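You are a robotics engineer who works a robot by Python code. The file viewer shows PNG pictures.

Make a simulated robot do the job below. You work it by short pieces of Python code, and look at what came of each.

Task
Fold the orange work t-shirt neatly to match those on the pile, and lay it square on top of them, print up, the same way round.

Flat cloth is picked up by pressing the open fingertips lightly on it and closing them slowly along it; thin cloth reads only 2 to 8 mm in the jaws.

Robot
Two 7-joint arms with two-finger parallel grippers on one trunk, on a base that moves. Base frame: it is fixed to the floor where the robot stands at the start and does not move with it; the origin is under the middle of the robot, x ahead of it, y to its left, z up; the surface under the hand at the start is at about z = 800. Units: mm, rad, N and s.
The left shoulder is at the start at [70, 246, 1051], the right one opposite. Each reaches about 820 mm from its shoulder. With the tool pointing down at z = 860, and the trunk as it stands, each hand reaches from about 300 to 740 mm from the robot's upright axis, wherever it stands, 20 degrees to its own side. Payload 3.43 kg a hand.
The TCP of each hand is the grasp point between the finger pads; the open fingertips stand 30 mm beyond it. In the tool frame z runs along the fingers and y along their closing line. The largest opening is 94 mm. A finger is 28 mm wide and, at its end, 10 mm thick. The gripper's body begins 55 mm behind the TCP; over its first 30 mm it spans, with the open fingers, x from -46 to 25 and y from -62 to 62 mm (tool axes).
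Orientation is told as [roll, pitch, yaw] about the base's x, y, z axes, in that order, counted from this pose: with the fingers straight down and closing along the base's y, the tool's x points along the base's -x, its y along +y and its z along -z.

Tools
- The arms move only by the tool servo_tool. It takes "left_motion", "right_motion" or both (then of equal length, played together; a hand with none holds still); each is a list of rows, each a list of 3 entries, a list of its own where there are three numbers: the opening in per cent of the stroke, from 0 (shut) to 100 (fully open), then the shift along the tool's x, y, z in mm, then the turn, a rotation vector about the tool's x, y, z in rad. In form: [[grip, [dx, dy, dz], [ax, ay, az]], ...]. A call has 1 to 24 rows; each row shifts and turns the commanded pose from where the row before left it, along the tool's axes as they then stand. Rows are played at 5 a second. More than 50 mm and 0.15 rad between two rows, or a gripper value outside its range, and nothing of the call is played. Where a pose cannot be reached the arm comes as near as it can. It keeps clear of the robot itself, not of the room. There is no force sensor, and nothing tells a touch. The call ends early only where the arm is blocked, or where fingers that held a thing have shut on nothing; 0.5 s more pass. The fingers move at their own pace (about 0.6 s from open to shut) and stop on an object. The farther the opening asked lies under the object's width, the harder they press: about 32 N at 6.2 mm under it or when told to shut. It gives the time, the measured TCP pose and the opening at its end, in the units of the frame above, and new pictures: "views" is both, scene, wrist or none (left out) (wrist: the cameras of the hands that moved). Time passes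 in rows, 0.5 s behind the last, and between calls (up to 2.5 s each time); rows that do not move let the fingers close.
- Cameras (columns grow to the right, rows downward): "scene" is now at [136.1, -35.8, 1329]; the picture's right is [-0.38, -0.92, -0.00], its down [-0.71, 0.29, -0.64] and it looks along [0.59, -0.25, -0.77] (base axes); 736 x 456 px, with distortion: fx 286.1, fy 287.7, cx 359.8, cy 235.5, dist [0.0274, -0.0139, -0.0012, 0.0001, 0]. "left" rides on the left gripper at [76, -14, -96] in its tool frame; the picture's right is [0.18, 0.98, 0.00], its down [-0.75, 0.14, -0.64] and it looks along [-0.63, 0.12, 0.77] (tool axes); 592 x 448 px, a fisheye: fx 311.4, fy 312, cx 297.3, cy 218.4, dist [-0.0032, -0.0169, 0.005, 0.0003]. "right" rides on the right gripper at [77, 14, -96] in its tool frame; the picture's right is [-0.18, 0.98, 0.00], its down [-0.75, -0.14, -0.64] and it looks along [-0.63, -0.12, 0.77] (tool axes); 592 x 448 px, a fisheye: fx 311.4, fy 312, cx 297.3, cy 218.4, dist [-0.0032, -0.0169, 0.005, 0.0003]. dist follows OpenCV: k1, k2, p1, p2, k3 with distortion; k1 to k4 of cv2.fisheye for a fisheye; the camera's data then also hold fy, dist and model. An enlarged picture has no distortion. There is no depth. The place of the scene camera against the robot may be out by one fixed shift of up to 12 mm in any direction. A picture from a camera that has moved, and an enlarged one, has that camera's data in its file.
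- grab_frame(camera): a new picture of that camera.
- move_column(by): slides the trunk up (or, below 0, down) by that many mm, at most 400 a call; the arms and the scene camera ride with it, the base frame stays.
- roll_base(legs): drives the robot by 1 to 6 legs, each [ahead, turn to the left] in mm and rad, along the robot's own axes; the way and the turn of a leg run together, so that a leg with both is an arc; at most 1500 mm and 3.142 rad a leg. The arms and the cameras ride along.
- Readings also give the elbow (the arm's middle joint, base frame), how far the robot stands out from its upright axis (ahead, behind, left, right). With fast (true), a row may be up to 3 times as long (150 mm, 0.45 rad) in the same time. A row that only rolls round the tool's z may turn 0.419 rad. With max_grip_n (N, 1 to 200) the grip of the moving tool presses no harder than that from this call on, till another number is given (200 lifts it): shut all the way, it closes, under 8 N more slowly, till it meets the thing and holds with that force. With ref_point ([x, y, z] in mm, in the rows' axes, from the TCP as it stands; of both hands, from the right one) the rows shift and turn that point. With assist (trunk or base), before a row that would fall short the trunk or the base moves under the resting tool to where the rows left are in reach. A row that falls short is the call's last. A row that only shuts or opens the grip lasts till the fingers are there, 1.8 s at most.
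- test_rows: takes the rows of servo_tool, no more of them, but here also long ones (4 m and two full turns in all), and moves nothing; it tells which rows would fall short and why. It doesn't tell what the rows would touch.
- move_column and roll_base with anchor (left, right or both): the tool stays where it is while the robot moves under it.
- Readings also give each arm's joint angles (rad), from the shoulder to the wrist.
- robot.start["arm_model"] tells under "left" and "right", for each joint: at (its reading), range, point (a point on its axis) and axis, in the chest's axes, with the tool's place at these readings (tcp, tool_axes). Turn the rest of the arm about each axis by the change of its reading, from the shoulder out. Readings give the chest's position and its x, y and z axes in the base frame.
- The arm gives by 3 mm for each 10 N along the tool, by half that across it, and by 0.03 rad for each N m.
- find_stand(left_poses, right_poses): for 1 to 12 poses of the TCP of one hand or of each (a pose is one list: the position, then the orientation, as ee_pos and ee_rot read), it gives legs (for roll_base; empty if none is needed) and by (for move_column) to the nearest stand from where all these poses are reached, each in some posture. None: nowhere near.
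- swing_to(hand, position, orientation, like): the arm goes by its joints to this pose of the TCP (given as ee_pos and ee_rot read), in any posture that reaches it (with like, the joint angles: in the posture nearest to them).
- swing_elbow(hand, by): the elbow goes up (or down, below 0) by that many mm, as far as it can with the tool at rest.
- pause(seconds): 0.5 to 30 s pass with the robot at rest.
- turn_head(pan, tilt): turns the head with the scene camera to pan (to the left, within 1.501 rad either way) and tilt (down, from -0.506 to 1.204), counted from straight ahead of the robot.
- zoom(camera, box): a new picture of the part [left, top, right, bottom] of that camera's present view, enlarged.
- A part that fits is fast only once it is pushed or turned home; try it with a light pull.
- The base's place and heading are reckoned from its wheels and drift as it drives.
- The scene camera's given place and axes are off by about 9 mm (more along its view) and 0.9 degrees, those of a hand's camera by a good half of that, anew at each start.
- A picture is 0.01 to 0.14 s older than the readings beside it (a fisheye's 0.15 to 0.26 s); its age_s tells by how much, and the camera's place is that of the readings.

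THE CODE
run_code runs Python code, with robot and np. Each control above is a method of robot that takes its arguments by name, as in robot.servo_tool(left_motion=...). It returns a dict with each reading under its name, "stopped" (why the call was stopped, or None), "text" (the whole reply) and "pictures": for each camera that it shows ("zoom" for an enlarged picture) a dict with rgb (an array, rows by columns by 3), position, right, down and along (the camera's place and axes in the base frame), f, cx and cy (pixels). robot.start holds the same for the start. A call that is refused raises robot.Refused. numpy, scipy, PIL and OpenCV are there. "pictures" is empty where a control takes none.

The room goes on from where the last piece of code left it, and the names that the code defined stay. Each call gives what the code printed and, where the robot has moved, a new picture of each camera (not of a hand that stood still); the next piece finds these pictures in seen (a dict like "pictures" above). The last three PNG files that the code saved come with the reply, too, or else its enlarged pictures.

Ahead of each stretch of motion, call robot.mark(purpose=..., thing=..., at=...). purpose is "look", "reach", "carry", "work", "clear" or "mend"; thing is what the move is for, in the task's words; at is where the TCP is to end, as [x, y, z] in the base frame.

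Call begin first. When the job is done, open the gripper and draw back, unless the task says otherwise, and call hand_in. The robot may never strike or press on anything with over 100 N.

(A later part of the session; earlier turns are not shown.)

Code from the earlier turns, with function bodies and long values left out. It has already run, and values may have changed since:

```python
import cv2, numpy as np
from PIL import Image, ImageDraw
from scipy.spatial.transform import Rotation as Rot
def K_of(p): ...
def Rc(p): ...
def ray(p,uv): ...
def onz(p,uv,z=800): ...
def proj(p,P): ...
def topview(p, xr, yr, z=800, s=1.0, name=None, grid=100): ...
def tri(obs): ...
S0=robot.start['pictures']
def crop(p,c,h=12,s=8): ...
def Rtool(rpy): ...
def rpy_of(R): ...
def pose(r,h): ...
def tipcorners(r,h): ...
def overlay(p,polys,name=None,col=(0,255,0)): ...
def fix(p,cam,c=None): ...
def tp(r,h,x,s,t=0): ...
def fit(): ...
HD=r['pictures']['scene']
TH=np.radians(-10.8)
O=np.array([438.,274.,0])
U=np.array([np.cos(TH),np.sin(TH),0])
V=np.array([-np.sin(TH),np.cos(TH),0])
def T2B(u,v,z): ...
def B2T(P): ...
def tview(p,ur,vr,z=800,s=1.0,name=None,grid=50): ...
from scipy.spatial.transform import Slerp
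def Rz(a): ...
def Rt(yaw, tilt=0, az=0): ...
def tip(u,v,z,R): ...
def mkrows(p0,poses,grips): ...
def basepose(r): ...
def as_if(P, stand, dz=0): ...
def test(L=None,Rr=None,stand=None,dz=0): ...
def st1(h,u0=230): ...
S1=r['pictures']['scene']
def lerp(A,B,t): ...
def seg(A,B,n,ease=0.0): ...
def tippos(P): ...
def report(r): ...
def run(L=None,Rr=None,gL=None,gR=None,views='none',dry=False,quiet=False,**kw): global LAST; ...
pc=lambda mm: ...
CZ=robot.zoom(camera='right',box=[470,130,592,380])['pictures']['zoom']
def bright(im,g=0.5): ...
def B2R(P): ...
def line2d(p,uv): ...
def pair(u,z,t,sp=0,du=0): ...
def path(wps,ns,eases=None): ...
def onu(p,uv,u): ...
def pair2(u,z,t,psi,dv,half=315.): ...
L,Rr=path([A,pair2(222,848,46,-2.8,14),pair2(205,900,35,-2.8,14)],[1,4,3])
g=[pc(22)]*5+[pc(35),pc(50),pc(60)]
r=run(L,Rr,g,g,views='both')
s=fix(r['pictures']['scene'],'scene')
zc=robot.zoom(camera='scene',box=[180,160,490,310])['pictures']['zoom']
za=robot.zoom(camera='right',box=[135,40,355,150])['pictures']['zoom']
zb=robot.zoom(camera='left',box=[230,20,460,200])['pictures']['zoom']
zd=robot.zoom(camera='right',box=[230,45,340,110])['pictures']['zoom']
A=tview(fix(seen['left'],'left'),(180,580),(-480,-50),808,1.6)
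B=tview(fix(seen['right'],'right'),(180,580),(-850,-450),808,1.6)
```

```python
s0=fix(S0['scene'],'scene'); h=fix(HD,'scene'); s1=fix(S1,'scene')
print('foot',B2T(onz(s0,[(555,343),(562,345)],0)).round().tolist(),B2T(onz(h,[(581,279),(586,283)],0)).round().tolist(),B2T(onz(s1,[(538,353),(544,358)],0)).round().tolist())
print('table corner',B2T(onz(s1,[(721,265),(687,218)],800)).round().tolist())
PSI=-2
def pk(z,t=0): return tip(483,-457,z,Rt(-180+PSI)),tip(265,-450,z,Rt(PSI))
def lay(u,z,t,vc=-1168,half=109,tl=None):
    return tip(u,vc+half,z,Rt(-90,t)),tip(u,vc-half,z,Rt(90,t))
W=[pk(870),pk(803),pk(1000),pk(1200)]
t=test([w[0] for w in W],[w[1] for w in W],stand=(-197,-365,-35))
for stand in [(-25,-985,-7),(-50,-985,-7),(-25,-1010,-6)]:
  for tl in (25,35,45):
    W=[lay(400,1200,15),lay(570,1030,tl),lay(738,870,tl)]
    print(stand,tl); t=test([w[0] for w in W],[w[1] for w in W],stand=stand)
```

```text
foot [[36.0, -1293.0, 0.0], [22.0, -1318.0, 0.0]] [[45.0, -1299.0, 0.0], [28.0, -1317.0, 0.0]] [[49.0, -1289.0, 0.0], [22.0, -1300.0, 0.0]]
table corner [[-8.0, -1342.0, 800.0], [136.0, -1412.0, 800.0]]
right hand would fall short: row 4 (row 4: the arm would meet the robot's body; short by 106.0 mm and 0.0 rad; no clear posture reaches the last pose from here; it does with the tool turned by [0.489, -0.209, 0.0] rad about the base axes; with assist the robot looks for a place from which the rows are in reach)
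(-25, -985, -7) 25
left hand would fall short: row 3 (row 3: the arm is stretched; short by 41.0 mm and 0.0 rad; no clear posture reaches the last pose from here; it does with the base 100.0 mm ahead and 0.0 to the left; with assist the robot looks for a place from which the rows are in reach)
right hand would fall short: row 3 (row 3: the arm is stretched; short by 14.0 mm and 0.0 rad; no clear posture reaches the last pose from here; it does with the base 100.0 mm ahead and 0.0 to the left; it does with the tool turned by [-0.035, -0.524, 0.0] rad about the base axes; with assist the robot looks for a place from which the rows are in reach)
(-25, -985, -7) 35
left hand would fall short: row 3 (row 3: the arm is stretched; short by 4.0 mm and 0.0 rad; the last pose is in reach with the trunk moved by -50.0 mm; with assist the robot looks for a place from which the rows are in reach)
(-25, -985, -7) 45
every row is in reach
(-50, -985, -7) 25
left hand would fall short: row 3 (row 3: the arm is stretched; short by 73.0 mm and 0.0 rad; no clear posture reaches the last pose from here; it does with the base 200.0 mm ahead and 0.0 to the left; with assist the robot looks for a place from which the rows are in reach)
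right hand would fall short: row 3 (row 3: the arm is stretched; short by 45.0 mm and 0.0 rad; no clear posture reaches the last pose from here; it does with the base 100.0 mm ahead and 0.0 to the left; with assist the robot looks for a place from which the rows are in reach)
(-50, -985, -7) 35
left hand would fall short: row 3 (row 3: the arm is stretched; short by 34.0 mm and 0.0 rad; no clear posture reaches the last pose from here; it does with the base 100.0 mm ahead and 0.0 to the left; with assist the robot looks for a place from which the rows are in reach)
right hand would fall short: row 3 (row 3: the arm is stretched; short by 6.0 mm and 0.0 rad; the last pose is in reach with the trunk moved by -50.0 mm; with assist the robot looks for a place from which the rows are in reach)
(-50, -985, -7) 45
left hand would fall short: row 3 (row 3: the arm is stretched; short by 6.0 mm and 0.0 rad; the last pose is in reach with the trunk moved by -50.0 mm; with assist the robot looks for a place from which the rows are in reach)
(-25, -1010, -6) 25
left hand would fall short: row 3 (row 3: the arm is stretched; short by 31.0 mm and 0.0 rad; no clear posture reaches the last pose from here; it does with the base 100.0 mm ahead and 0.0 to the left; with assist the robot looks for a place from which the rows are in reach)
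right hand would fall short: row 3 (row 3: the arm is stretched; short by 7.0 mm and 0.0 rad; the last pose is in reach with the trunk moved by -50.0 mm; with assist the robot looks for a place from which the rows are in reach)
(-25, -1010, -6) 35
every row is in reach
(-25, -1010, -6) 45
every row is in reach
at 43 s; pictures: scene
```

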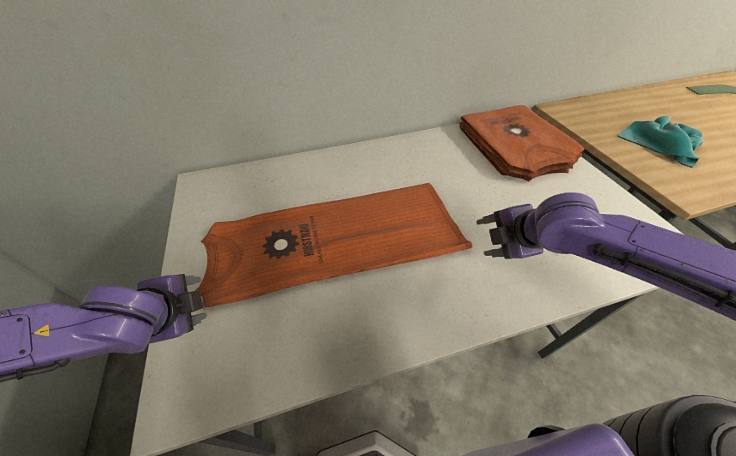

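```python
robot.mark(purpose='reach',thing='orange t-shirt: cross fold line',at=T2B(483,-457,835).tolist())
r=robot.roll_base(legs=[[80,float(np.radians(-35))]],anchor='right'); LAST=r
print(r['text']); S5=r['pictures']['scene']
print(B2T(basepose(r)[0]),np.degrees(basepose(r)[1]-TH))
CMD={h:pose(r,h) for h in('left','right')}; report(r)
```

```text
clock: 48.9
left_ee_pos: [654.9, -246.2, 924.6]
left_ee_rot: [0.609, -0.002, -2.428]
left_opening: 59.6
left_joint angles: [2.327, 0.86, 0.524, 2.311, -1.993, -0.96, 0.302]
left_elbow: [663.0, 102.1, 1271.0]
right_ee_pos: [461.7, -507.1, 924.8]
right_ee_rot: [-0.613, -0.002, 1.33]
right_opening: 60.4
right_joint angles: [1.517, 0.902, 1.421, 2.021, -1.794, -1.072, -0.552]
right_elbow: [33.0, -558.0, 1137.0]
trunk travel left (down, up): [-732.0, 108.0]
robot x, y, heading: [171.0, -49.2, -0.8]
stands out: [580.0, 270.0, 530.0, 520.0]
chest position: [173.2, -46.9, 1152.0]
chest axes: [[0.6935, -0.7204, -0.0003], [0.7204, 0.6935, -0.0002], [0.0003, -0.0001, 1.0]]
head pan, tilt: [-0.302, 0.869]
[-201.70905507 -367.50605043    0.        ] -35.03662361046586
left tip [ 324. -481.  900.] meas-cmd [0. 0. 0.] rot err [0. 0. 0.] open 59.6 elbow [ 253. -127. 1271.] q [2.327, 0.86, 0.524, 2.311, -1.993, -0.96, 0.302]
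right tip [ 186.9 -763.7  900.3] meas-cmd [0. 0. 0.] rot err [0. 0. 0.] open 60.4 elbow [-242. -893. 1137.] q [1.517, 0.902, 1.421, 2.021, -1.794, -1.072, -0.552]
stopped None clock 48.9 chest z 1152.0
at 49 s; pictures: scene, left
```

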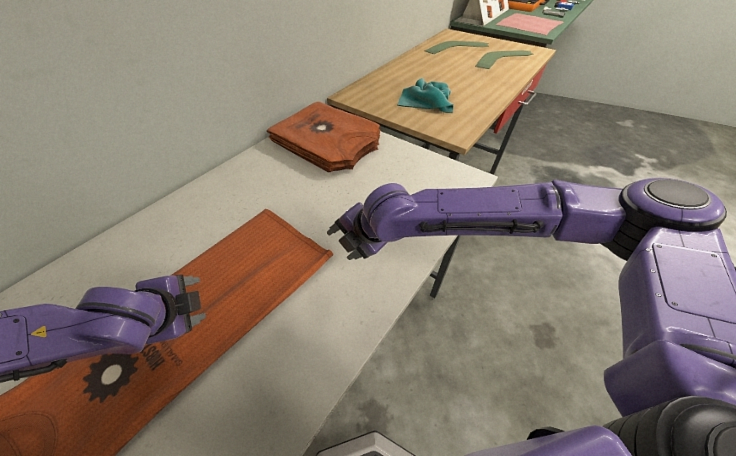

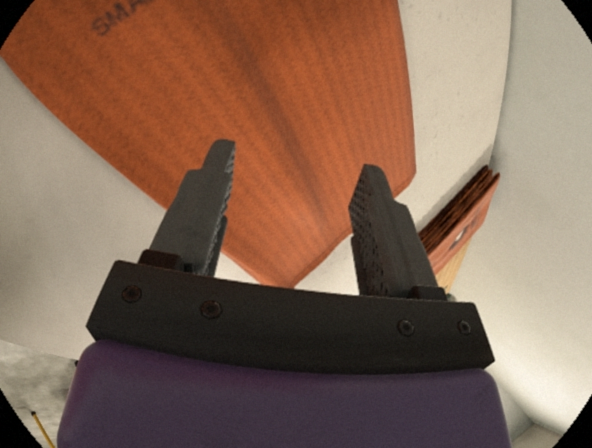

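```python
tview(fix(S5,'scene'),(-50,820),(-1420,-100),806,1.0,'c.png')
A=pk(860)
L,Rr=path([A],[13],[0.35]); g=np.linspace(pc(60),pc(66),13); g=[pc(66)]*13
run(L,Rr,g,g,dry=True)
def pair3(c,z,ang,t,az,half=109.):
    # ang: direction (deg, from +u) from the right hand to the left hand
    d=np.array([np.cos(np.radians(ang)),np.sin(np.radians(ang))]); l=np.array(c)+half*d; q=np.array(c)-half*d
    return tip(l[0],l[1],z,Rt(-180+ang,t,az)),tip(q[0],q[1],z,Rt(ang,t,az))
C0=(374,-453.5)
W=[pair3(C0,860,-2,0,0),pair3(C0,803,-2,0,0),pair3(C0,1000,-2,0,0),pair3(C0,1165,-2,0,0),pair3((320,-570),1200,27,10,-35),pair3((250,-685),1225,55,20,-35)]
t=test([w[0] for w in W],[w[1] for w in W])
```

```text
left_motion 13 max step 16.3 0.102
right_motion 13 max step 30.3 0.152
every row is in reach
right hand would fall short: row 4 (row 4: the arm would meet the robot's body; short by 90.0 mm and 0.0 rad; another posture of the arm reaches the last pose; with assist the robot looks for a place from which the rows are in reach)
at 49 s; pictures: scene, c.png
```

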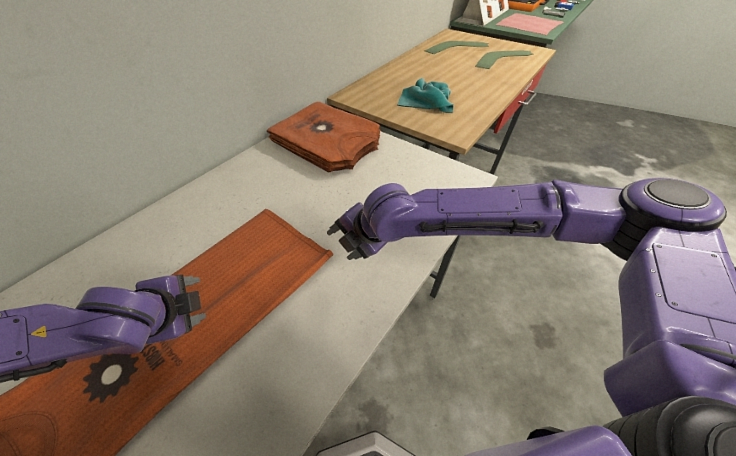

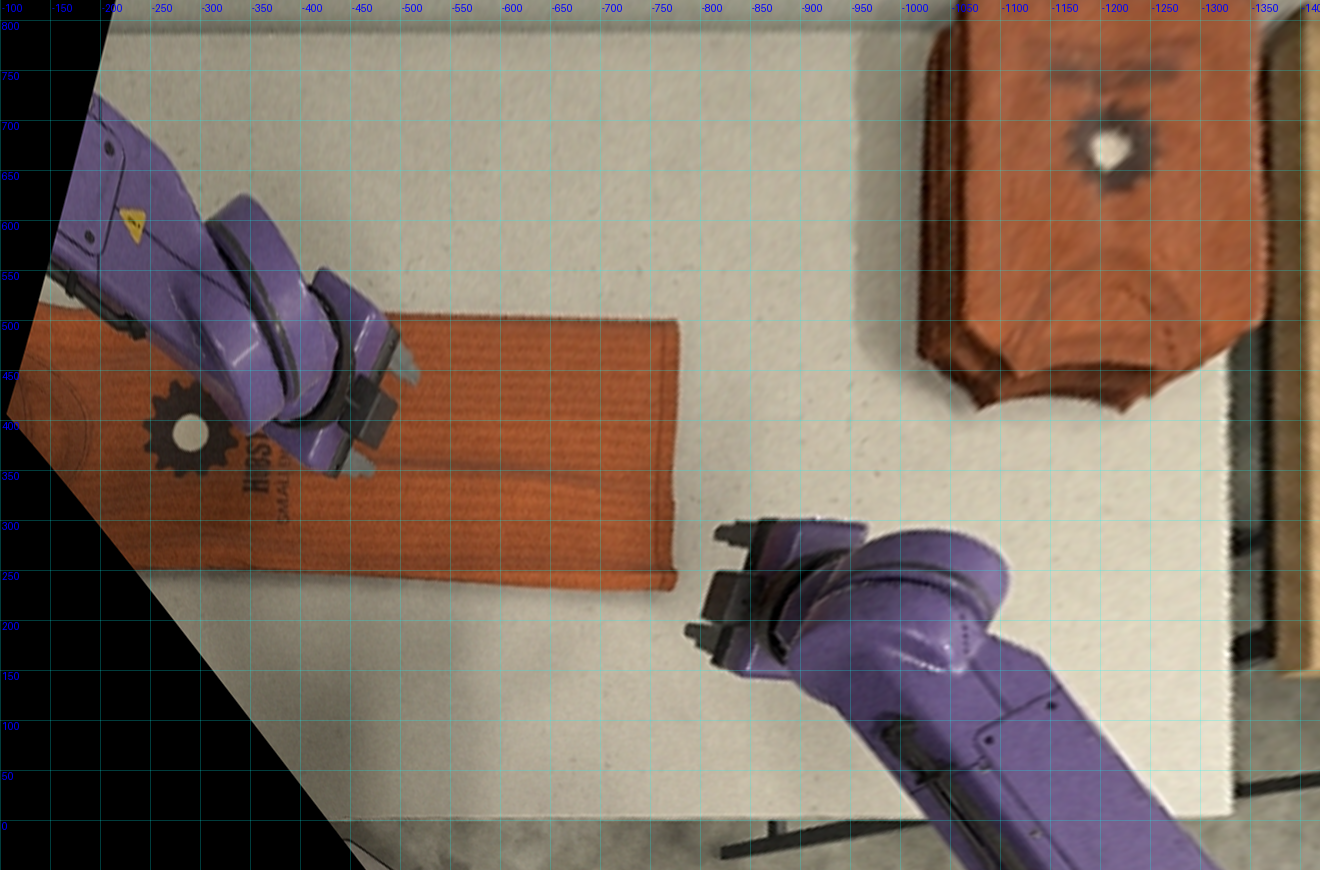

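```python
def rereg(meas,ref):
    # meas: points in the present table frame; ref: where they belong. Moves O and TH.
    global O,TH,U,V
    m=np.array([T2B(a,b,0)[:2] for a,b in meas]); f=np.array(ref,float)
    mc,fc=m.mean(0),f.mean(0); a=m-mc; b=f-fc
    TH=np.arctan2((b[:,0]*a[:,1]-b[:,1]*a[:,0]).sum(),(a*b).sum())
    U=np.array([np.cos(TH),np.sin(TH),0]); V=np.array([-np.sin(TH),np.cos(TH),0])
    O=np.r_[mc,0]-fc[0]*U-fc[1]*V
    print('TH',np.degrees(TH),'O',O.round(1),'res',(B2T(np.c_[m,np.zeros(len(m))])[:,:2]-f).round(1).tolist())
rereg([(388,-290),(499,-777),(230,-773),(2,-1330)],[(384,-298),(492,-786),(224,-782),(-8,-1342)])
print(B2T(basepose(LAST)[0]),np.degrees(basepose(LAST)[1]-TH))
for t1 in (0,10,20):
    W=[pair3(C0,860,-2,0,0),pair3(C0,803,-2,0,0),pair3(C0,1000,-2,0,0),pair3((362,-500),1100,2,t1*0.6,90),pair3((335,-570),1180,20,t1,40),pair3((295,-630),1215,38,20,0),pair3((250,-685),1225,55,22,-35)]
    t=test([w[0] for w in W],[w[1] for w in W])
```

```text
TH -10.616062321382108 O [443.7 281.7   0. ] res [[-1.1, -1.9], [0.3, -1.2], [-0.7, -0.3], [1.5, 3.4]]
[-207.09221065 -375.46260638    0.        ] -35.220561289083754
right hand would fall short: row 2 (row 2: the arm would meet the robot's body; short by 47.0 mm and 0.0 rad; another posture of the arm reaches the last pose; with assist the robot looks for a place from which the rows are in reach)
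right hand would fall short: row 2 (row 2: the arm would meet the robot's body; short by 47.0 mm and 0.0 rad; another posture of the arm reaches the last pose; with assist the robot looks for a place from which the rows are in reach)
right hand would fall short: row 2 (row 2: the arm would meet the robot's body; short by 47.0 mm and 0.0 rad; another posture of the arm reaches the last pose; with assist the robot looks for a place from which the rows are in reach)
at 49 s; pictures: scene
```

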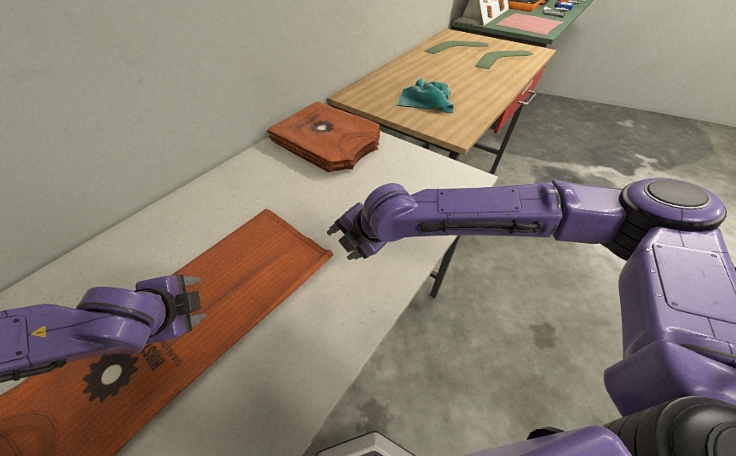

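```python
def after(legs,start=None):
    if start is None:
        b,a=basepose(LAST); p=B2T(b)[:2]; a=a-TH
    else: p=np.array(start[:2],float); a=np.radians(start[2])
    for d,t in legs:
        ch=d if abs(t)<1e-9 else 2*d/t*np.sin(t/2)
        p=p+ch*np.array([np.cos(a+t/2),np.sin(a+t/2)]); a+=t
    return (round(p[0],1),round(p[1],1),round(np.degrees(a),1))
def liftW(st):
    hd=st[2]; f=np.array(st[:2])+540*np.array([np.cos(np.radians(hd)),np.sin(np.radians(hd))]); c=np.array(C0)
    return [pair3(C0,860,-2,0,0),pair3(C0,803,-2,0,0),pair3(C0,1000,-2,0,0),pair3(c+(f-c)*.25,1100,0,4,hd),pair3(c+(f-c)*.55,1180,22,10,hd),pair3(c+(f-c)*.8,1215,45,16,hd),pair3(f,1225,90+hd,20,hd)]
for d,tn in [(30,8),(40,12),(50,16),(70,20),(0,10)]:
    st_=after([(d,np.radians(tn))]); W=liftW(st_); print(d,tn,st_)
    t=test([w[0] for w in W],[w[1] for w in W],stand=st_)
```

```text
30 8 (np.float64(-181.5), np.float64(-391.0), np.float64(-27.2))
every row is in reach
40 12 (np.float64(-172.2), np.float64(-395.0), np.float64(-23.2))
every row is in reach
50 16 (np.float64(-162.8), np.float64(-398.3), np.float64(-19.2))
every row is in reach
70 20 (np.float64(-144.1), np.float64(-405.1), np.float64(-15.2))
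every row is in reach
0 10 (np.float64(-207.1), np.float64(-375.5), np.float64(-25.2))
every row is in reach
at 49 s; pictures: scene
```

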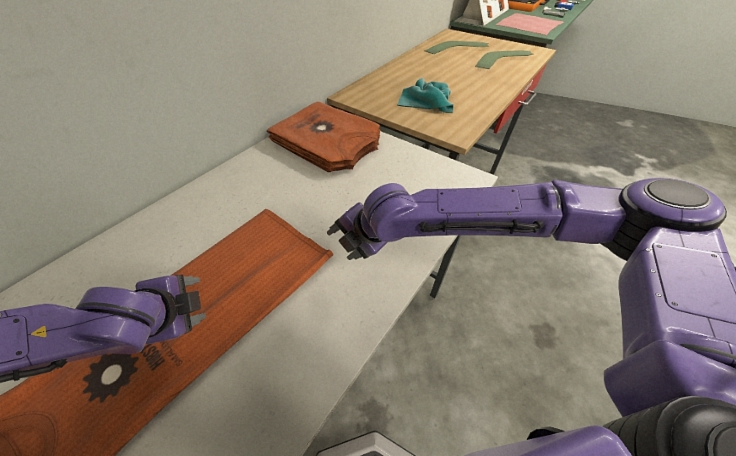

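```python
robot.mark(purpose='reach',thing='orange t-shirt: cross fold line at both edges',at=T2B(483,-457,835).tolist())
r=robot.roll_base(legs=[[35,float(np.radians(10))]]); LAST=r; print(r['stopped'])
CMD={h:pose(r,h) for h in('left','right')}; report(r)
A=pair3(C0,862,-2,0,0)
L,Rr=path([A],[15],[0.25]); g=[pc(66)]*15
run(L,Rr,g,g,dry=True)
r=run(L,Rr,g,g,views='both'); S6=r['pictures']
A_=tview(fix(S6['left'],'left'),(180,580),(-680,-230),808,1.5); B_=tview(fix(S6['right'],'right'),(180,580),(-680,-230),808,1.5)
Image.fromarray(bright(np.hstack([A_,B_]),.7)).save('c.png')
tview(fix(S6['scene'],'scene'),(100,650),(-900,-20),808,1.2,'b.png')
```

```text
None
left tip [ 359.2 -414.4  900.3] meas-cmd [0. 0. 0.] rot err [0. 0. 0.] open 59.6 elbow [ 230.  -78. 1271.] q [2.327, 0.86, 0.522, 2.311, -1.993, -0.96, 0.302]
right tip [ 273.  -716.4  900.7] meas-cmd [0. 0. 0.] rot err [0. 0. 0.] open 60.4 elbow [-126. -918. 1137.] q [1.518, 0.902, 1.419, 2.019, -1.794, -1.07, -0.552]
stopped None clock 50.7 chest z 1152.1
left_motion 15 max step 11.5 0.095
right_motion 15 max step 20.6 0.137
every row is in reach
left tip [ 483.1 -457.9  861.5] meas-cmd [ 0.3 -0.6 -0.5] rot err [ 0.001  0.005 -0.003] open 65.6 elbow [ 279. -221. 1201.] q [1.819, 0.436, 0.867, 1.119, -0.675, -1.381, -1.852]
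right tip [ 265.7 -449.7  861.3] meas-cmd [ 0.5  0.  -0.7] rot err [-0.003 -0.004  0.   ] open 66.4 elbow [  64. -711. 1145.] q [1.567, -0.106, 1.37, 1.347, -1.04, -1.644, 1.536]
stopped None clock 54.3 chest z 1152.3
at 54 s; pictures: scene, right, left, c.png, b.png
```

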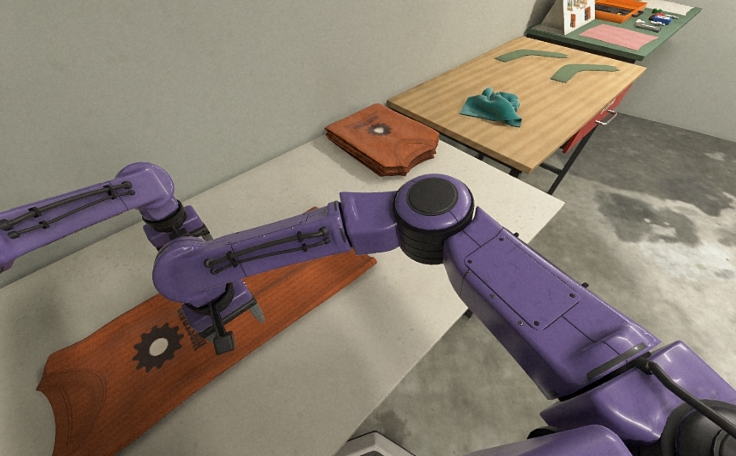

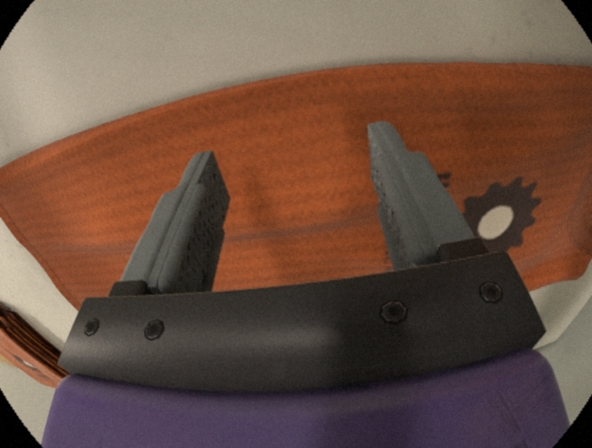

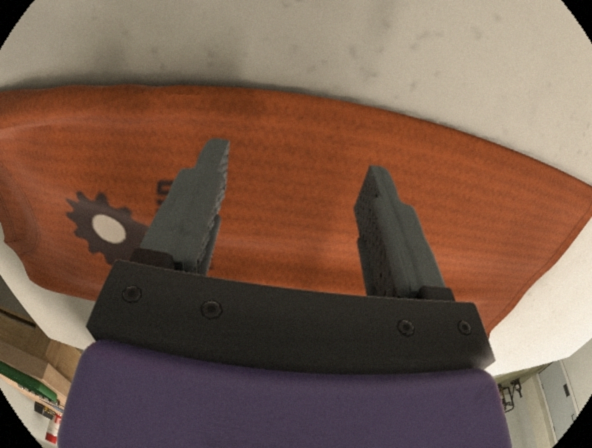

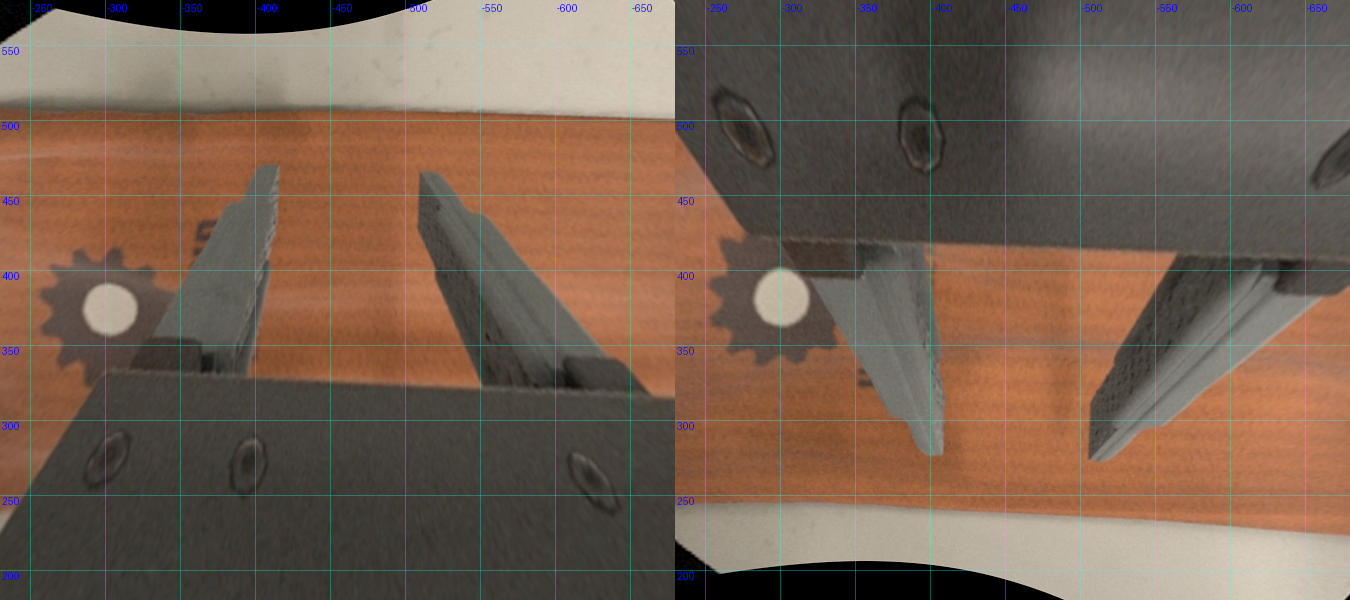

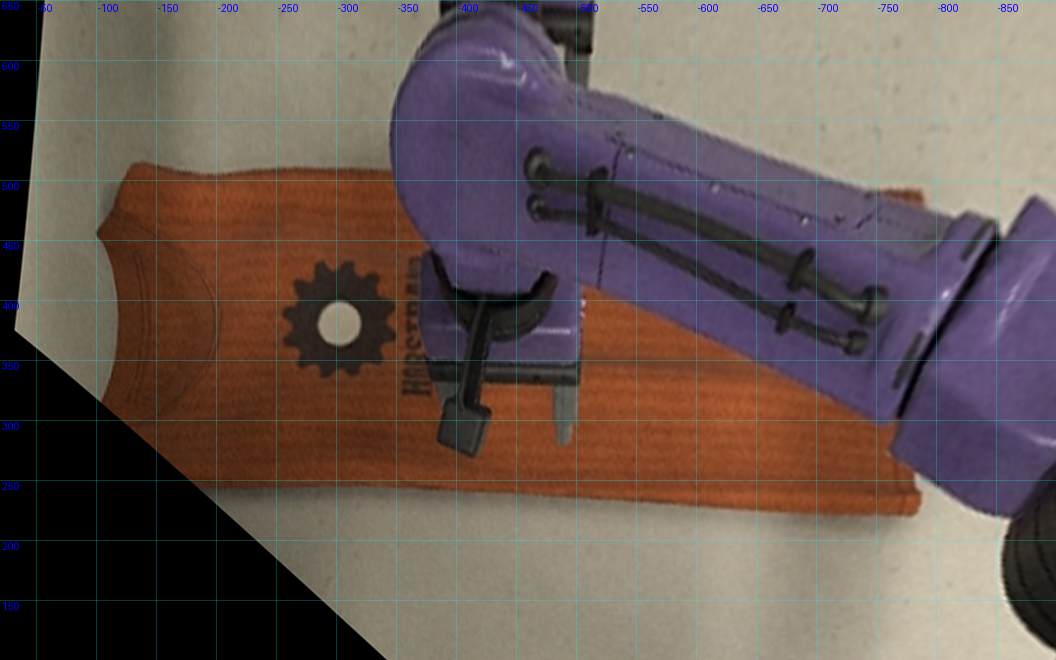

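```python
C0=(371.5,-457); HALF=112.5
PL=pair3(C0,802.5,-2,0,0,HALF)[0]; PR=pair3(C0,803.5,-2,0,0,HALF)[1]
L,Rr=path([(PL,PR)],[6],[1])
r=run(L,Rr,views='wrist')
```

```text
left tip [ 484.1 -460.3  804.6] meas-cmd [0.2 0.7 2.1] rot err [-0.002  0.002 -0.001] open 65.6 elbow [ 281. -237. 1168.] q [1.698, 0.386, 0.85, 1.026, -0.714, -1.278, -1.909]
right tip [ 259.2 -452.7  805.2] meas-cmd [-0.1  0.5  1.7] rot err [-0.005 -0.006  0.   ] open 66.4 elbow [  63. -708. 1117.] q [1.477, -0.112, 1.297, 1.323, -1.155, -1.539, 1.497]
stopped None clock 55.9 chest z 1152.0
at 56 s; pictures: scene, right, left
```

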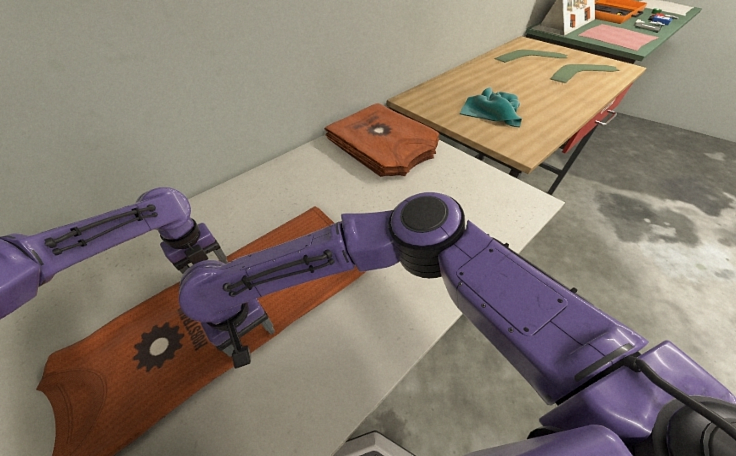

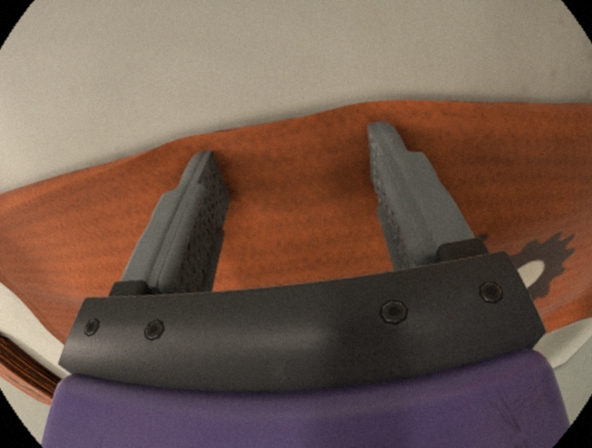

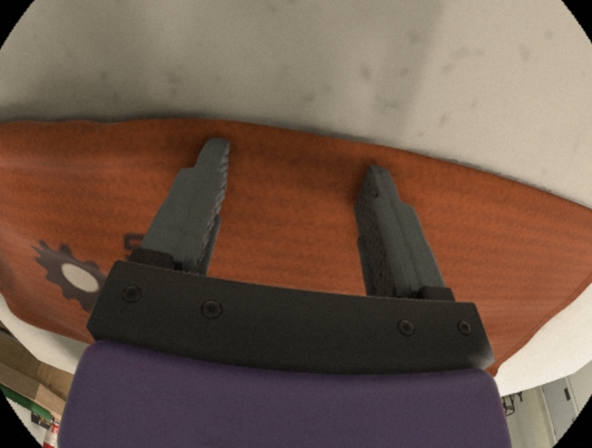

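```python
robot.mark(purpose='reach',thing='orange t-shirt: pinch both edges at the cross fold',at=PL[0].tolist())
g=[pc(x) for x in (61,56,51,46,41,36,31,26,21,16,0,0)]
r=run([PL]*12,[PR]*12,g,g,views='none')
za=robot.zoom(camera='right',box=[210,70,370,230])['pictures']['zoom'];zb=robot.zoom(camera='left',box=[220,75,380,235])['pictures']['zoom']
Image.fromarray(np.hstack([bright(za['rgb'],.6),bright(zb['rgb'],.6)])).save('a.png')
```

```text
left tip [ 483.9 -461.3  804.6] meas-cmd [-0.1 -0.4  2.1] rot err [-0.001 -0.003  0.002] open 8.4 elbow [ 280. -237. 1169.] q [1.702, 0.382, 0.845, 1.03, -0.717, -1.271, -1.902]
right tip [ 259.5 -452.5  805.5] meas-cmd [0.4 0.5 2. ] rot err [ 0.002 -0.     0.002] open 8.6 elbow [  63. -708. 1118.] q [1.478, -0.113, 1.297, 1.316, -1.143, -1.536, 1.485]
stopped None clock 65.4 chest z 1151.7
at 65 s; pictures: scene, right, left, a.png
```

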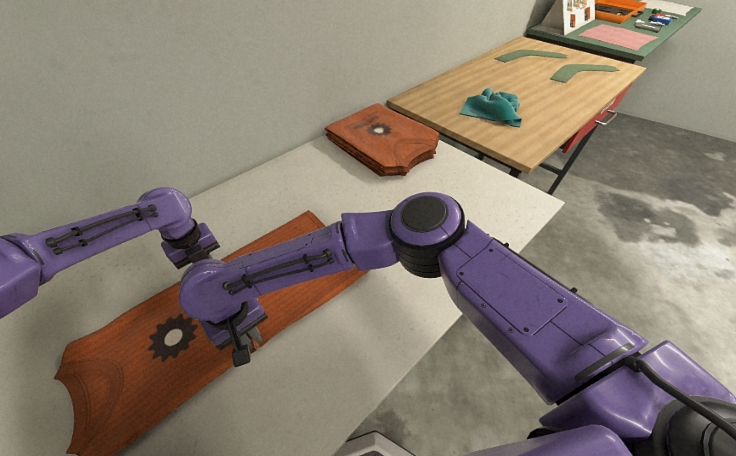

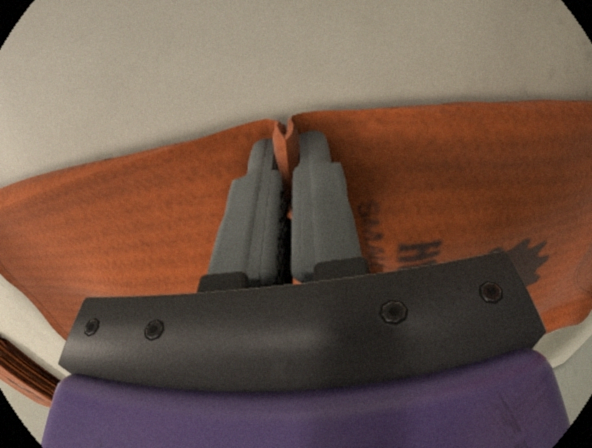

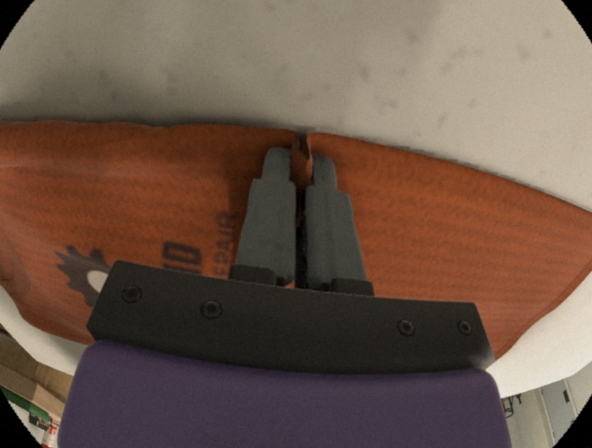

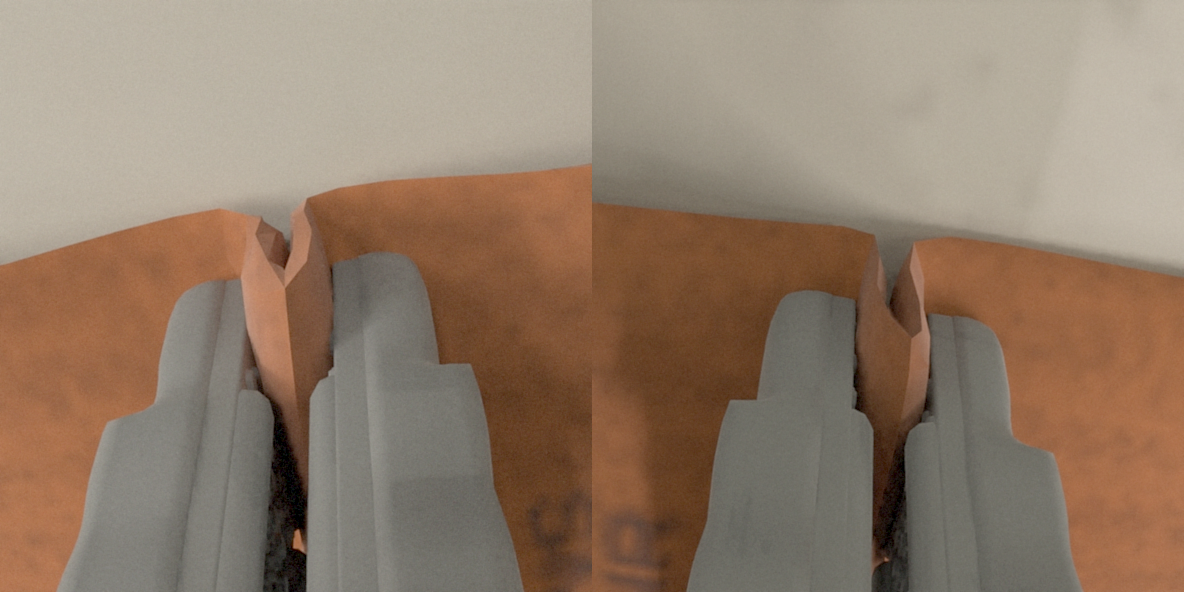

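```python
def spline_path(wps,ns):
    # smooth through waypoints (position by cubic spline, orientation by slerp)
    from scipy.interpolate import PchipInterpolator
    out=[]
    T=np.r_[0,np.cumsum(ns)]
    for k,h in enumerate(('left','right')):
        P=[CMD[h]]+[w[k] for w in wps]
        f=PchipInterpolator(T,np.array([p[0] for p in P])); sl=Slerp(T,Rot.from_matrix([p[1] for p in P]))
        ts=np.arange(1,T[-1]+1); out.append([(f(t),sl(t).as_matrix()) for t in ts])
    return out
HALF=113.5
L,Rr=path([pair3(C0,820,-2,0,0,113),pair3(C0,1040,-2,0,0,HALF)],[2,10],[0,0.3])
run(L,Rr,dry=True)
robot.mark(purpose='work',thing='orange t-shirt: lift at the cross fold to halve it',at=L[-1][0].tolist())
r=run(L,Rr,views='both')
```

```text
left_motion 12 max step 25.6 0.0
right_motion 12 max step 25.6 0.0
every row is in reach
left tip [ 485.4 -461.1 1040.3] meas-cmd [ 0.4 -0.1  0.3] rot err [-0.    -0.002  0.002] open 8.4 elbow [ 256. -215. 1274.] q [2.093, 0.422, 0.925, 1.059, -0.407, -1.784, -1.724]
right tip [ 258.5 -452.4 1039.3] meas-cmd [ 0.5  0.5 -0.7] rot err [0.002 0.002 0.002] open 8.4 elbow [  49. -714. 1243.] q [1.894, -0.07, 1.541, 1.351, -0.613, -1.939, 1.639]
stopped None clock 68.3 chest z 1152.8
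at 69 s; pictures: scene, right, left
```

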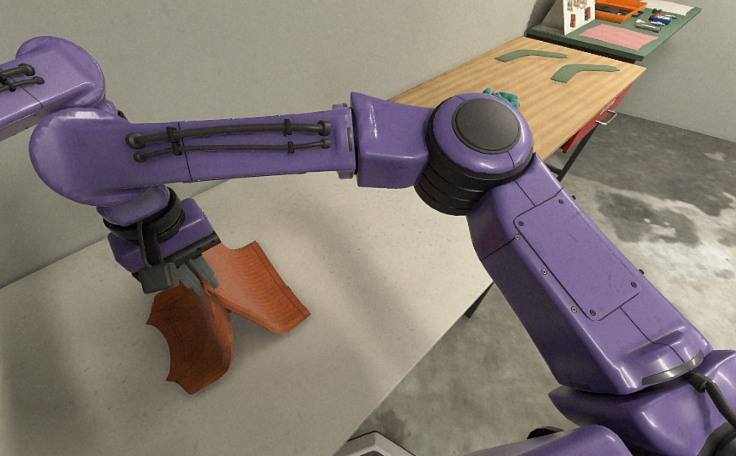

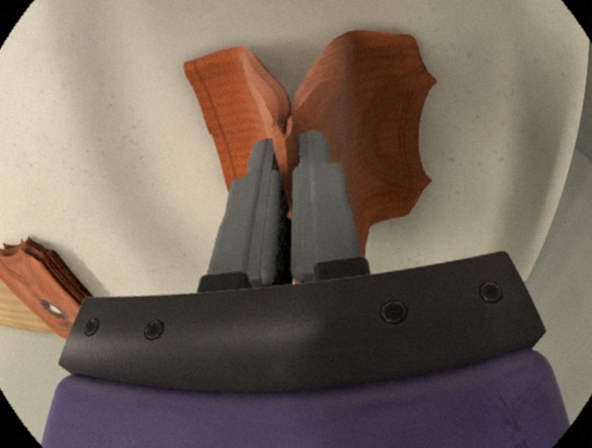

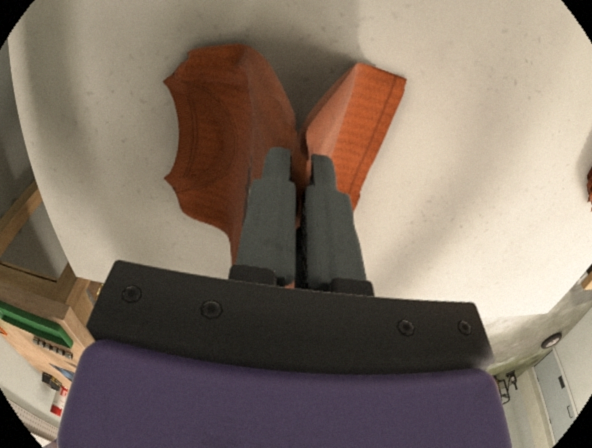

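```python
st_=after([]); print(st_); hd=st_[2]
f=np.array(st_[:2])+480*np.array([np.cos(np.radians(hd)),np.sin(np.radians(hd))]); c=np.array(C0)
W=[pair3(c+(f-c)*.12,1120,-1,3,hd,HALF),pair3(c+(f-c)*.40,1185,16,10,hd,HALF),pair3(c+(f-c)*.78,1222,46,20,hd,HALF),pair3(f,1235,90+hd,28,hd,HALF)]
L,Rr=spline_path(W,[4,5,6,6])
print([round(float(np.linalg.norm(tippos(a)-tippos(b))),1) for a,b in zip(L,Rr)])
run(L,Rr,dry=True)
```

```text
(np.float64(-175.1), np.float64(-394.3), np.float64(-25.7))
[227.7, 227.9, 227.7, 227.0, 226.5, 226.5, 227.0, 227.4, 227.0, 225.7, 224.7, 224.6, 225.5, 226.7, 227.0, 226.8, 227.0, 227.6, 227.9, 227.9, 227.0]
left_motion 21 max step 23.2 0.092
right_motion 21 max step 22.8 0.092
every row is in reach
at 69 s; pictures: scene
```

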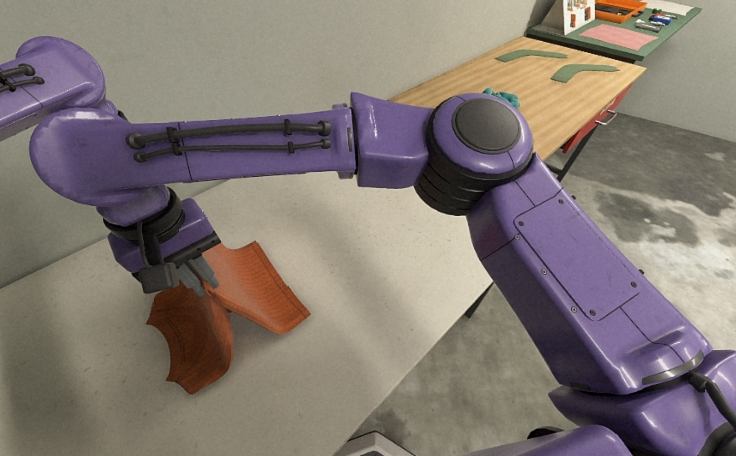

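```python
from scipy.interpolate import PchipInterpolator
def ppath(keys,ns):
    T=np.r_[0,np.cumsum(ns)]; f=PchipInterpolator(T,np.array(keys,float)); L=[];Rr=[]
    for t in range(1,T[-1]+1):
        u,v,z,ang,tl=f(t); a,b=pair3((u,v),z,ang,tl,ang-90,HALF); L.append(a);Rr.append(b)
    return L,Rr
K=[(*c,1040,-2,0),(*(c+(f-c)*.12),1120,-1,0),(*(c+(f-c)*.40),1185,14,2),(*(c+(f-c)*.80),1222,46,14),(*(c+(f-c)*.98),1234,88+hd,26),(*f,1235,90+hd,28)]
L,Rr=ppath(K,[4,5,6,5,2])
run(L,Rr,dry=True)
t=robot.test_rows(left_motion=mkrows(CMD['left'],L,[0]*len(L)),right_motion=mkrows(CMD['right'],Rr,[0]*len(L)))
if 'every row' in t['text']:
    robot.mark(purpose='carry',thing='folded orange t-shirt',at=L[-1][0].tolist())
    r=run(L,Rr,views='both')
```

```text
left_motion 22 max step 22.9 0.112
right_motion 22 max step 22.9 0.112
every row is in reach
left tip [ 307.3 -500.2 1235. ] meas-cmd [0.7 0.1 0. ] rot err [-0.003  0.002 -0.003] open 8.0 elbow [ 128. -131. 1401.] q [2.85, 0.499, 0.927, 1.789, -0.48, -1.518, -0.169]
right tip [ 208.4 -703.7 1235.2] meas-cmd [0.1 1.  0.1] rot err [-0.004 -0.001  0.002] open 8.4 elbow [ -84. -874. 1266.] q [2.005, 0.644, 1.913, 1.81, -0.627, -2.41, 0.511]
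stopped None clock 74.3 chest z 1152.3
at 75 s; pictures: scene, right, left
```

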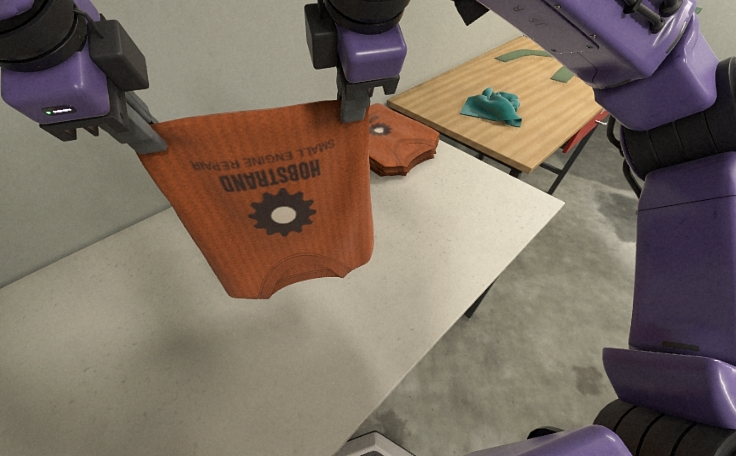

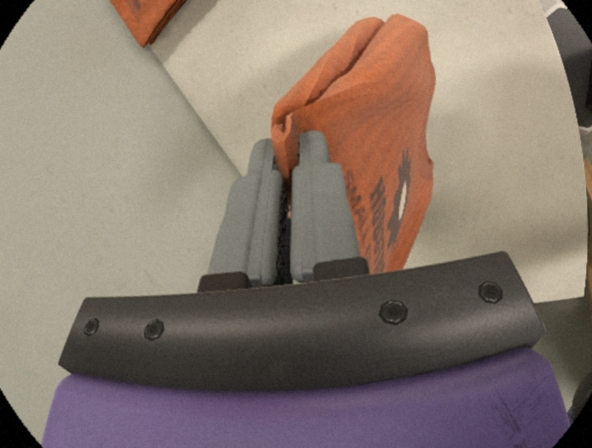

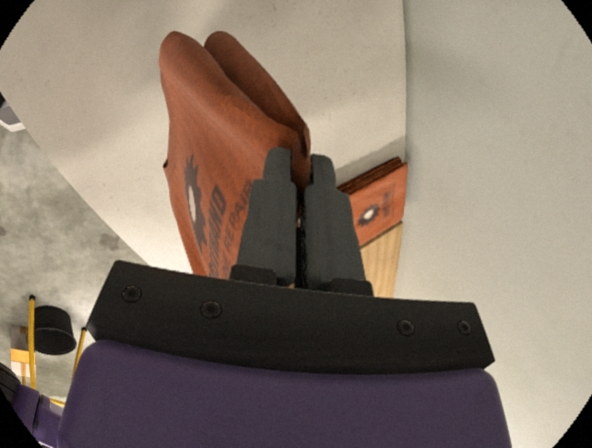

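```python
import os
fs=sorted(os.listdir('.')); print(fs)
im=Image.open([x for x in fs if 'right' in x and x[0].isdigit()][-1]); print(im.info)
za=robot.zoom(camera='right',box=[500,0,592,200])['pictures']['zoom']
Image.fromarray(bright(za['rgb'],.6)).save('a.png')
Image.fromarray(bright(CZ['rgb'],.4)).resize((1184,1184),Image.LANCZOS).save('b.png')
```

```text
['.link', '.mark', '.new', '.shown', 'a.png', 'b.png', 'c.png', 'feat.png', 'now.json', 'pics', 'printed.txt', 'top_left.png', 'top_right.png', 'top_scene.png']
Traceback (most recent call last):
  File "code42", line 4, in <module>
    im=Image.open([x for x in fs if 'right' in x and x[0].isdigit()][-1]); print(im.info)
                  ~~~~~~~~~~~~~~~~~~~~~~~~~~~~~~~~~~~~~~~~~~~~~~~~~~^^^^
IndexError: list index out of range
at 75 s; pictures: none, as the robot has not moved
```

```python
fs=sorted(os.listdir('pics')); print(fs)
im=Image.open('pics/'+[x for x in fs if 'right' in x][-1]); print(im.info)
za=robot.zoom(camera='right',box=[500,0,592,200])['pictures']['zoom']
Image.fromarray(bright(za['rgb'],.6)).save('a.png')
Image.fromarray(bright(CZ['rgb'],.4)).resize((1184,1184),Image.LANCZOS).save('b.png')
```

```text
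['000_left.json', '000_left.png', '000_right.json', '000_right.png', '000_scene.json', '000_scene.png', '001_left.json', '001_left.png', '001_right.json', '001_right.png', '001_scene.json', '001_scene.png', '002_zoom.json', '002_zoom.png', '003_zoom.json', '003_zoom.png', '004_zoom.json', '004_zoom.png', '005_zoom.json', '005_zoom.png', '006_zoom.json', '006_zoom.png', '007_zoom.json', '007_zoom.png', '008_zoom.json', '008_zoom.png', '009_zoom.json', '009_zoom.png', '010_zoom.json', '010_zoom.png', '011_zoom.json', '011_zoom.png', '012_scene.json', '012_scene.png', '013_left.json', '013_left.png', '013_right.json', '013_right.png', '013_scene.json', '013_scene.png', '014_zoom.json', '014_zoom.png', '016_left.json', '016_left.png', '016_right.json', '016_right.png', '016_scene.json', '016_scene.png', '022_left.json', '022_left.png', '022_right.json', '022_right.png', '022_scene.json', '022_scene.png', '023_scene.json', '023_scene.png', '025_scene.json', '025_scene.png', '026_zoom.json', '026_zoom.png', '027_left.json', '027_left.png', '027_right.json', '027_right.png', '027_scene.json', '027_scene.png', '028_zoom.json', '028_zoom.png', '030_left.json', '030_left.png', '030_right.json', '030_right.png', '030_scene.json', '030_scene.png', '031_left.json', '031_left.png', '031_right.json', '031_right.png', '031_scene.json', '031_scene.png', '032_zoom.json', '032_zoom.png', '033_zoom.json', '033_zoom.png', '034_left.json', '034_left.png', '034_right.json', '034_right.png', '035_left.json', '035_left.png', '035_right.json', '035_right.png', '035_scene.json', '035_scene.png', '036_left.json', '036_left.png', '036_right.json', '036_right.png', '037_left.json', '037_left.png', '037_right.json', '037_right.png', '037_scene.json', '037_scene.png', '039_zoom.json', '039_zoom.png', '040_zoom.json',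 '040_zoom.png', '041_left.json', '041_left.png', '041_right.json', '041_right.png', '041_scene.json', '041_scene.png', '042_left.json', '042_left.png', '042_right.json', '042_right.png', '042_scene.json', '042_scene.png', '043_left.json', '043_left.png', '043_right.json', '043_right.png', '043_scene.json', '043_scene.png', '044_left.json', '044_left.png', '044_right.json', '044_right.png', '044_scene.json', '044_scene.png', '045_zoom.json', '045_zoom.png', '046_zoom.json', '046_zoom.png', '047_left.json', '047_left.png', '047_right.json', '047_right.png', '047_scene.json', '047_scene.png', '048_zoom.json', '048_zoom.png', '050_left.json', '050_left.png', '050_right.json', '050_right.png', '050_scene.json', '050_scene.png', '051_left.json', '051_left.png', '051_right.json', '051_right.png', '051_scene.json', '051_scene.png', '052_zoom.json', '052_zoom.png', '053_zoom.json', '053_zoom.png', '054_zoom.json', '054_zoom.png', '056_left.json', '056_left.png', '056_right.json', '056_right.png', '056_scene.json', '056_scene.png', '057_left.json', '057_left.png', '057_right.json', '057_right.png', '057_scene.json', '057_scene.png', '058_zoom.json', '058_zoom.png', '059_zoom.json', '059_zoom.png', '060_zoom.json', '060_zoom.png', '061_left.json', '061_left.png', '061_right.json', '061_right.png', '061_scene.json', '061_scene.png', '062_zoom.json', '062_zoom.png', '063_zoom.json', '063_zoom.png', '064_left.json', '064_left.png', '064_right.json', '064_right.png', '064_scene.json', '064_scene.png', '067_left.json', '067_left.png', '067_right.json', '067_right.png', '067_scene.json', '067_scene.png', '068_zoom.json', '068_zoom.png', '069_left.json', '069_left.png', '069_right.json', '069_right.png', '069_scene.json', '069_scene.png', '070_zoom.json', '070_zoom.png', '071_zoom.json',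 '071_zoom.png', '072_zoom.json', '072_zoom.png', '083_left.json', '083_left.png', '083_right.json', '083_right.png', '083_scene.json', '083_scene.png', '084_scene.json', '084_scene.png', '085_left.json', '085_left.png', '085_right.json', '085_right.png', '085_scene.json', '085_scene.png', '088_left.json', '088_left.png', '088_right.json', '088_right.png', '088_scene.json', '088_scene.png', '092_left.json', '092_left.png', '092_right.json', '092_right.png', '092_scene.json', '092_scene.png', '098_left.json', '098_left.png', '098_right.json', '098_right.png', '098_scene.json', '098_scene.png', '099_scene.json', '099_scene.png', '101_left.json', '101_left.png', '101_right.json', '101_right.png', '101_scene.json', '101_scene.png', '102_left.json', '102_left.png', '102_right.json', '102_right.png', '102_scene.json', '102_scene.png', '103_left.json', '103_left.png', '103_right.json', '103_right.png', '104_left.json', '104_left.png', '104_right.json', '104_right.png', '104_scene.json', '104_scene.png', '106_zoom.json', '106_zoom.png', '107_zoom.json', '107_zoom.png', '108_left.json', '108_left.png', '108_right.json', '108_right.png', '108_scene.json', '108_scene.png', '110_left.json', '110_left.png', '110_right.json', '110_right.png', '110_scene.json', '110_scene.png', '111_left.json', '111_left.png', '111_right.json', '111_right.png', '111_scene.json', '111_scene.png', '113_left.json', '113_left.png', '113_right.json', '113_right.png', '113_scene.json', '113_scene.png', '116_left.json', '116_left.png', '116_right.json', '116_right.png', '116_scene.json', '116_scene.png', '117_left.json', '117_left.png', '117_right.json', '117_right.png', '117_scene.json', '117_scene.png']
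{}
at 75 s; pictures: a.png, b.png
```

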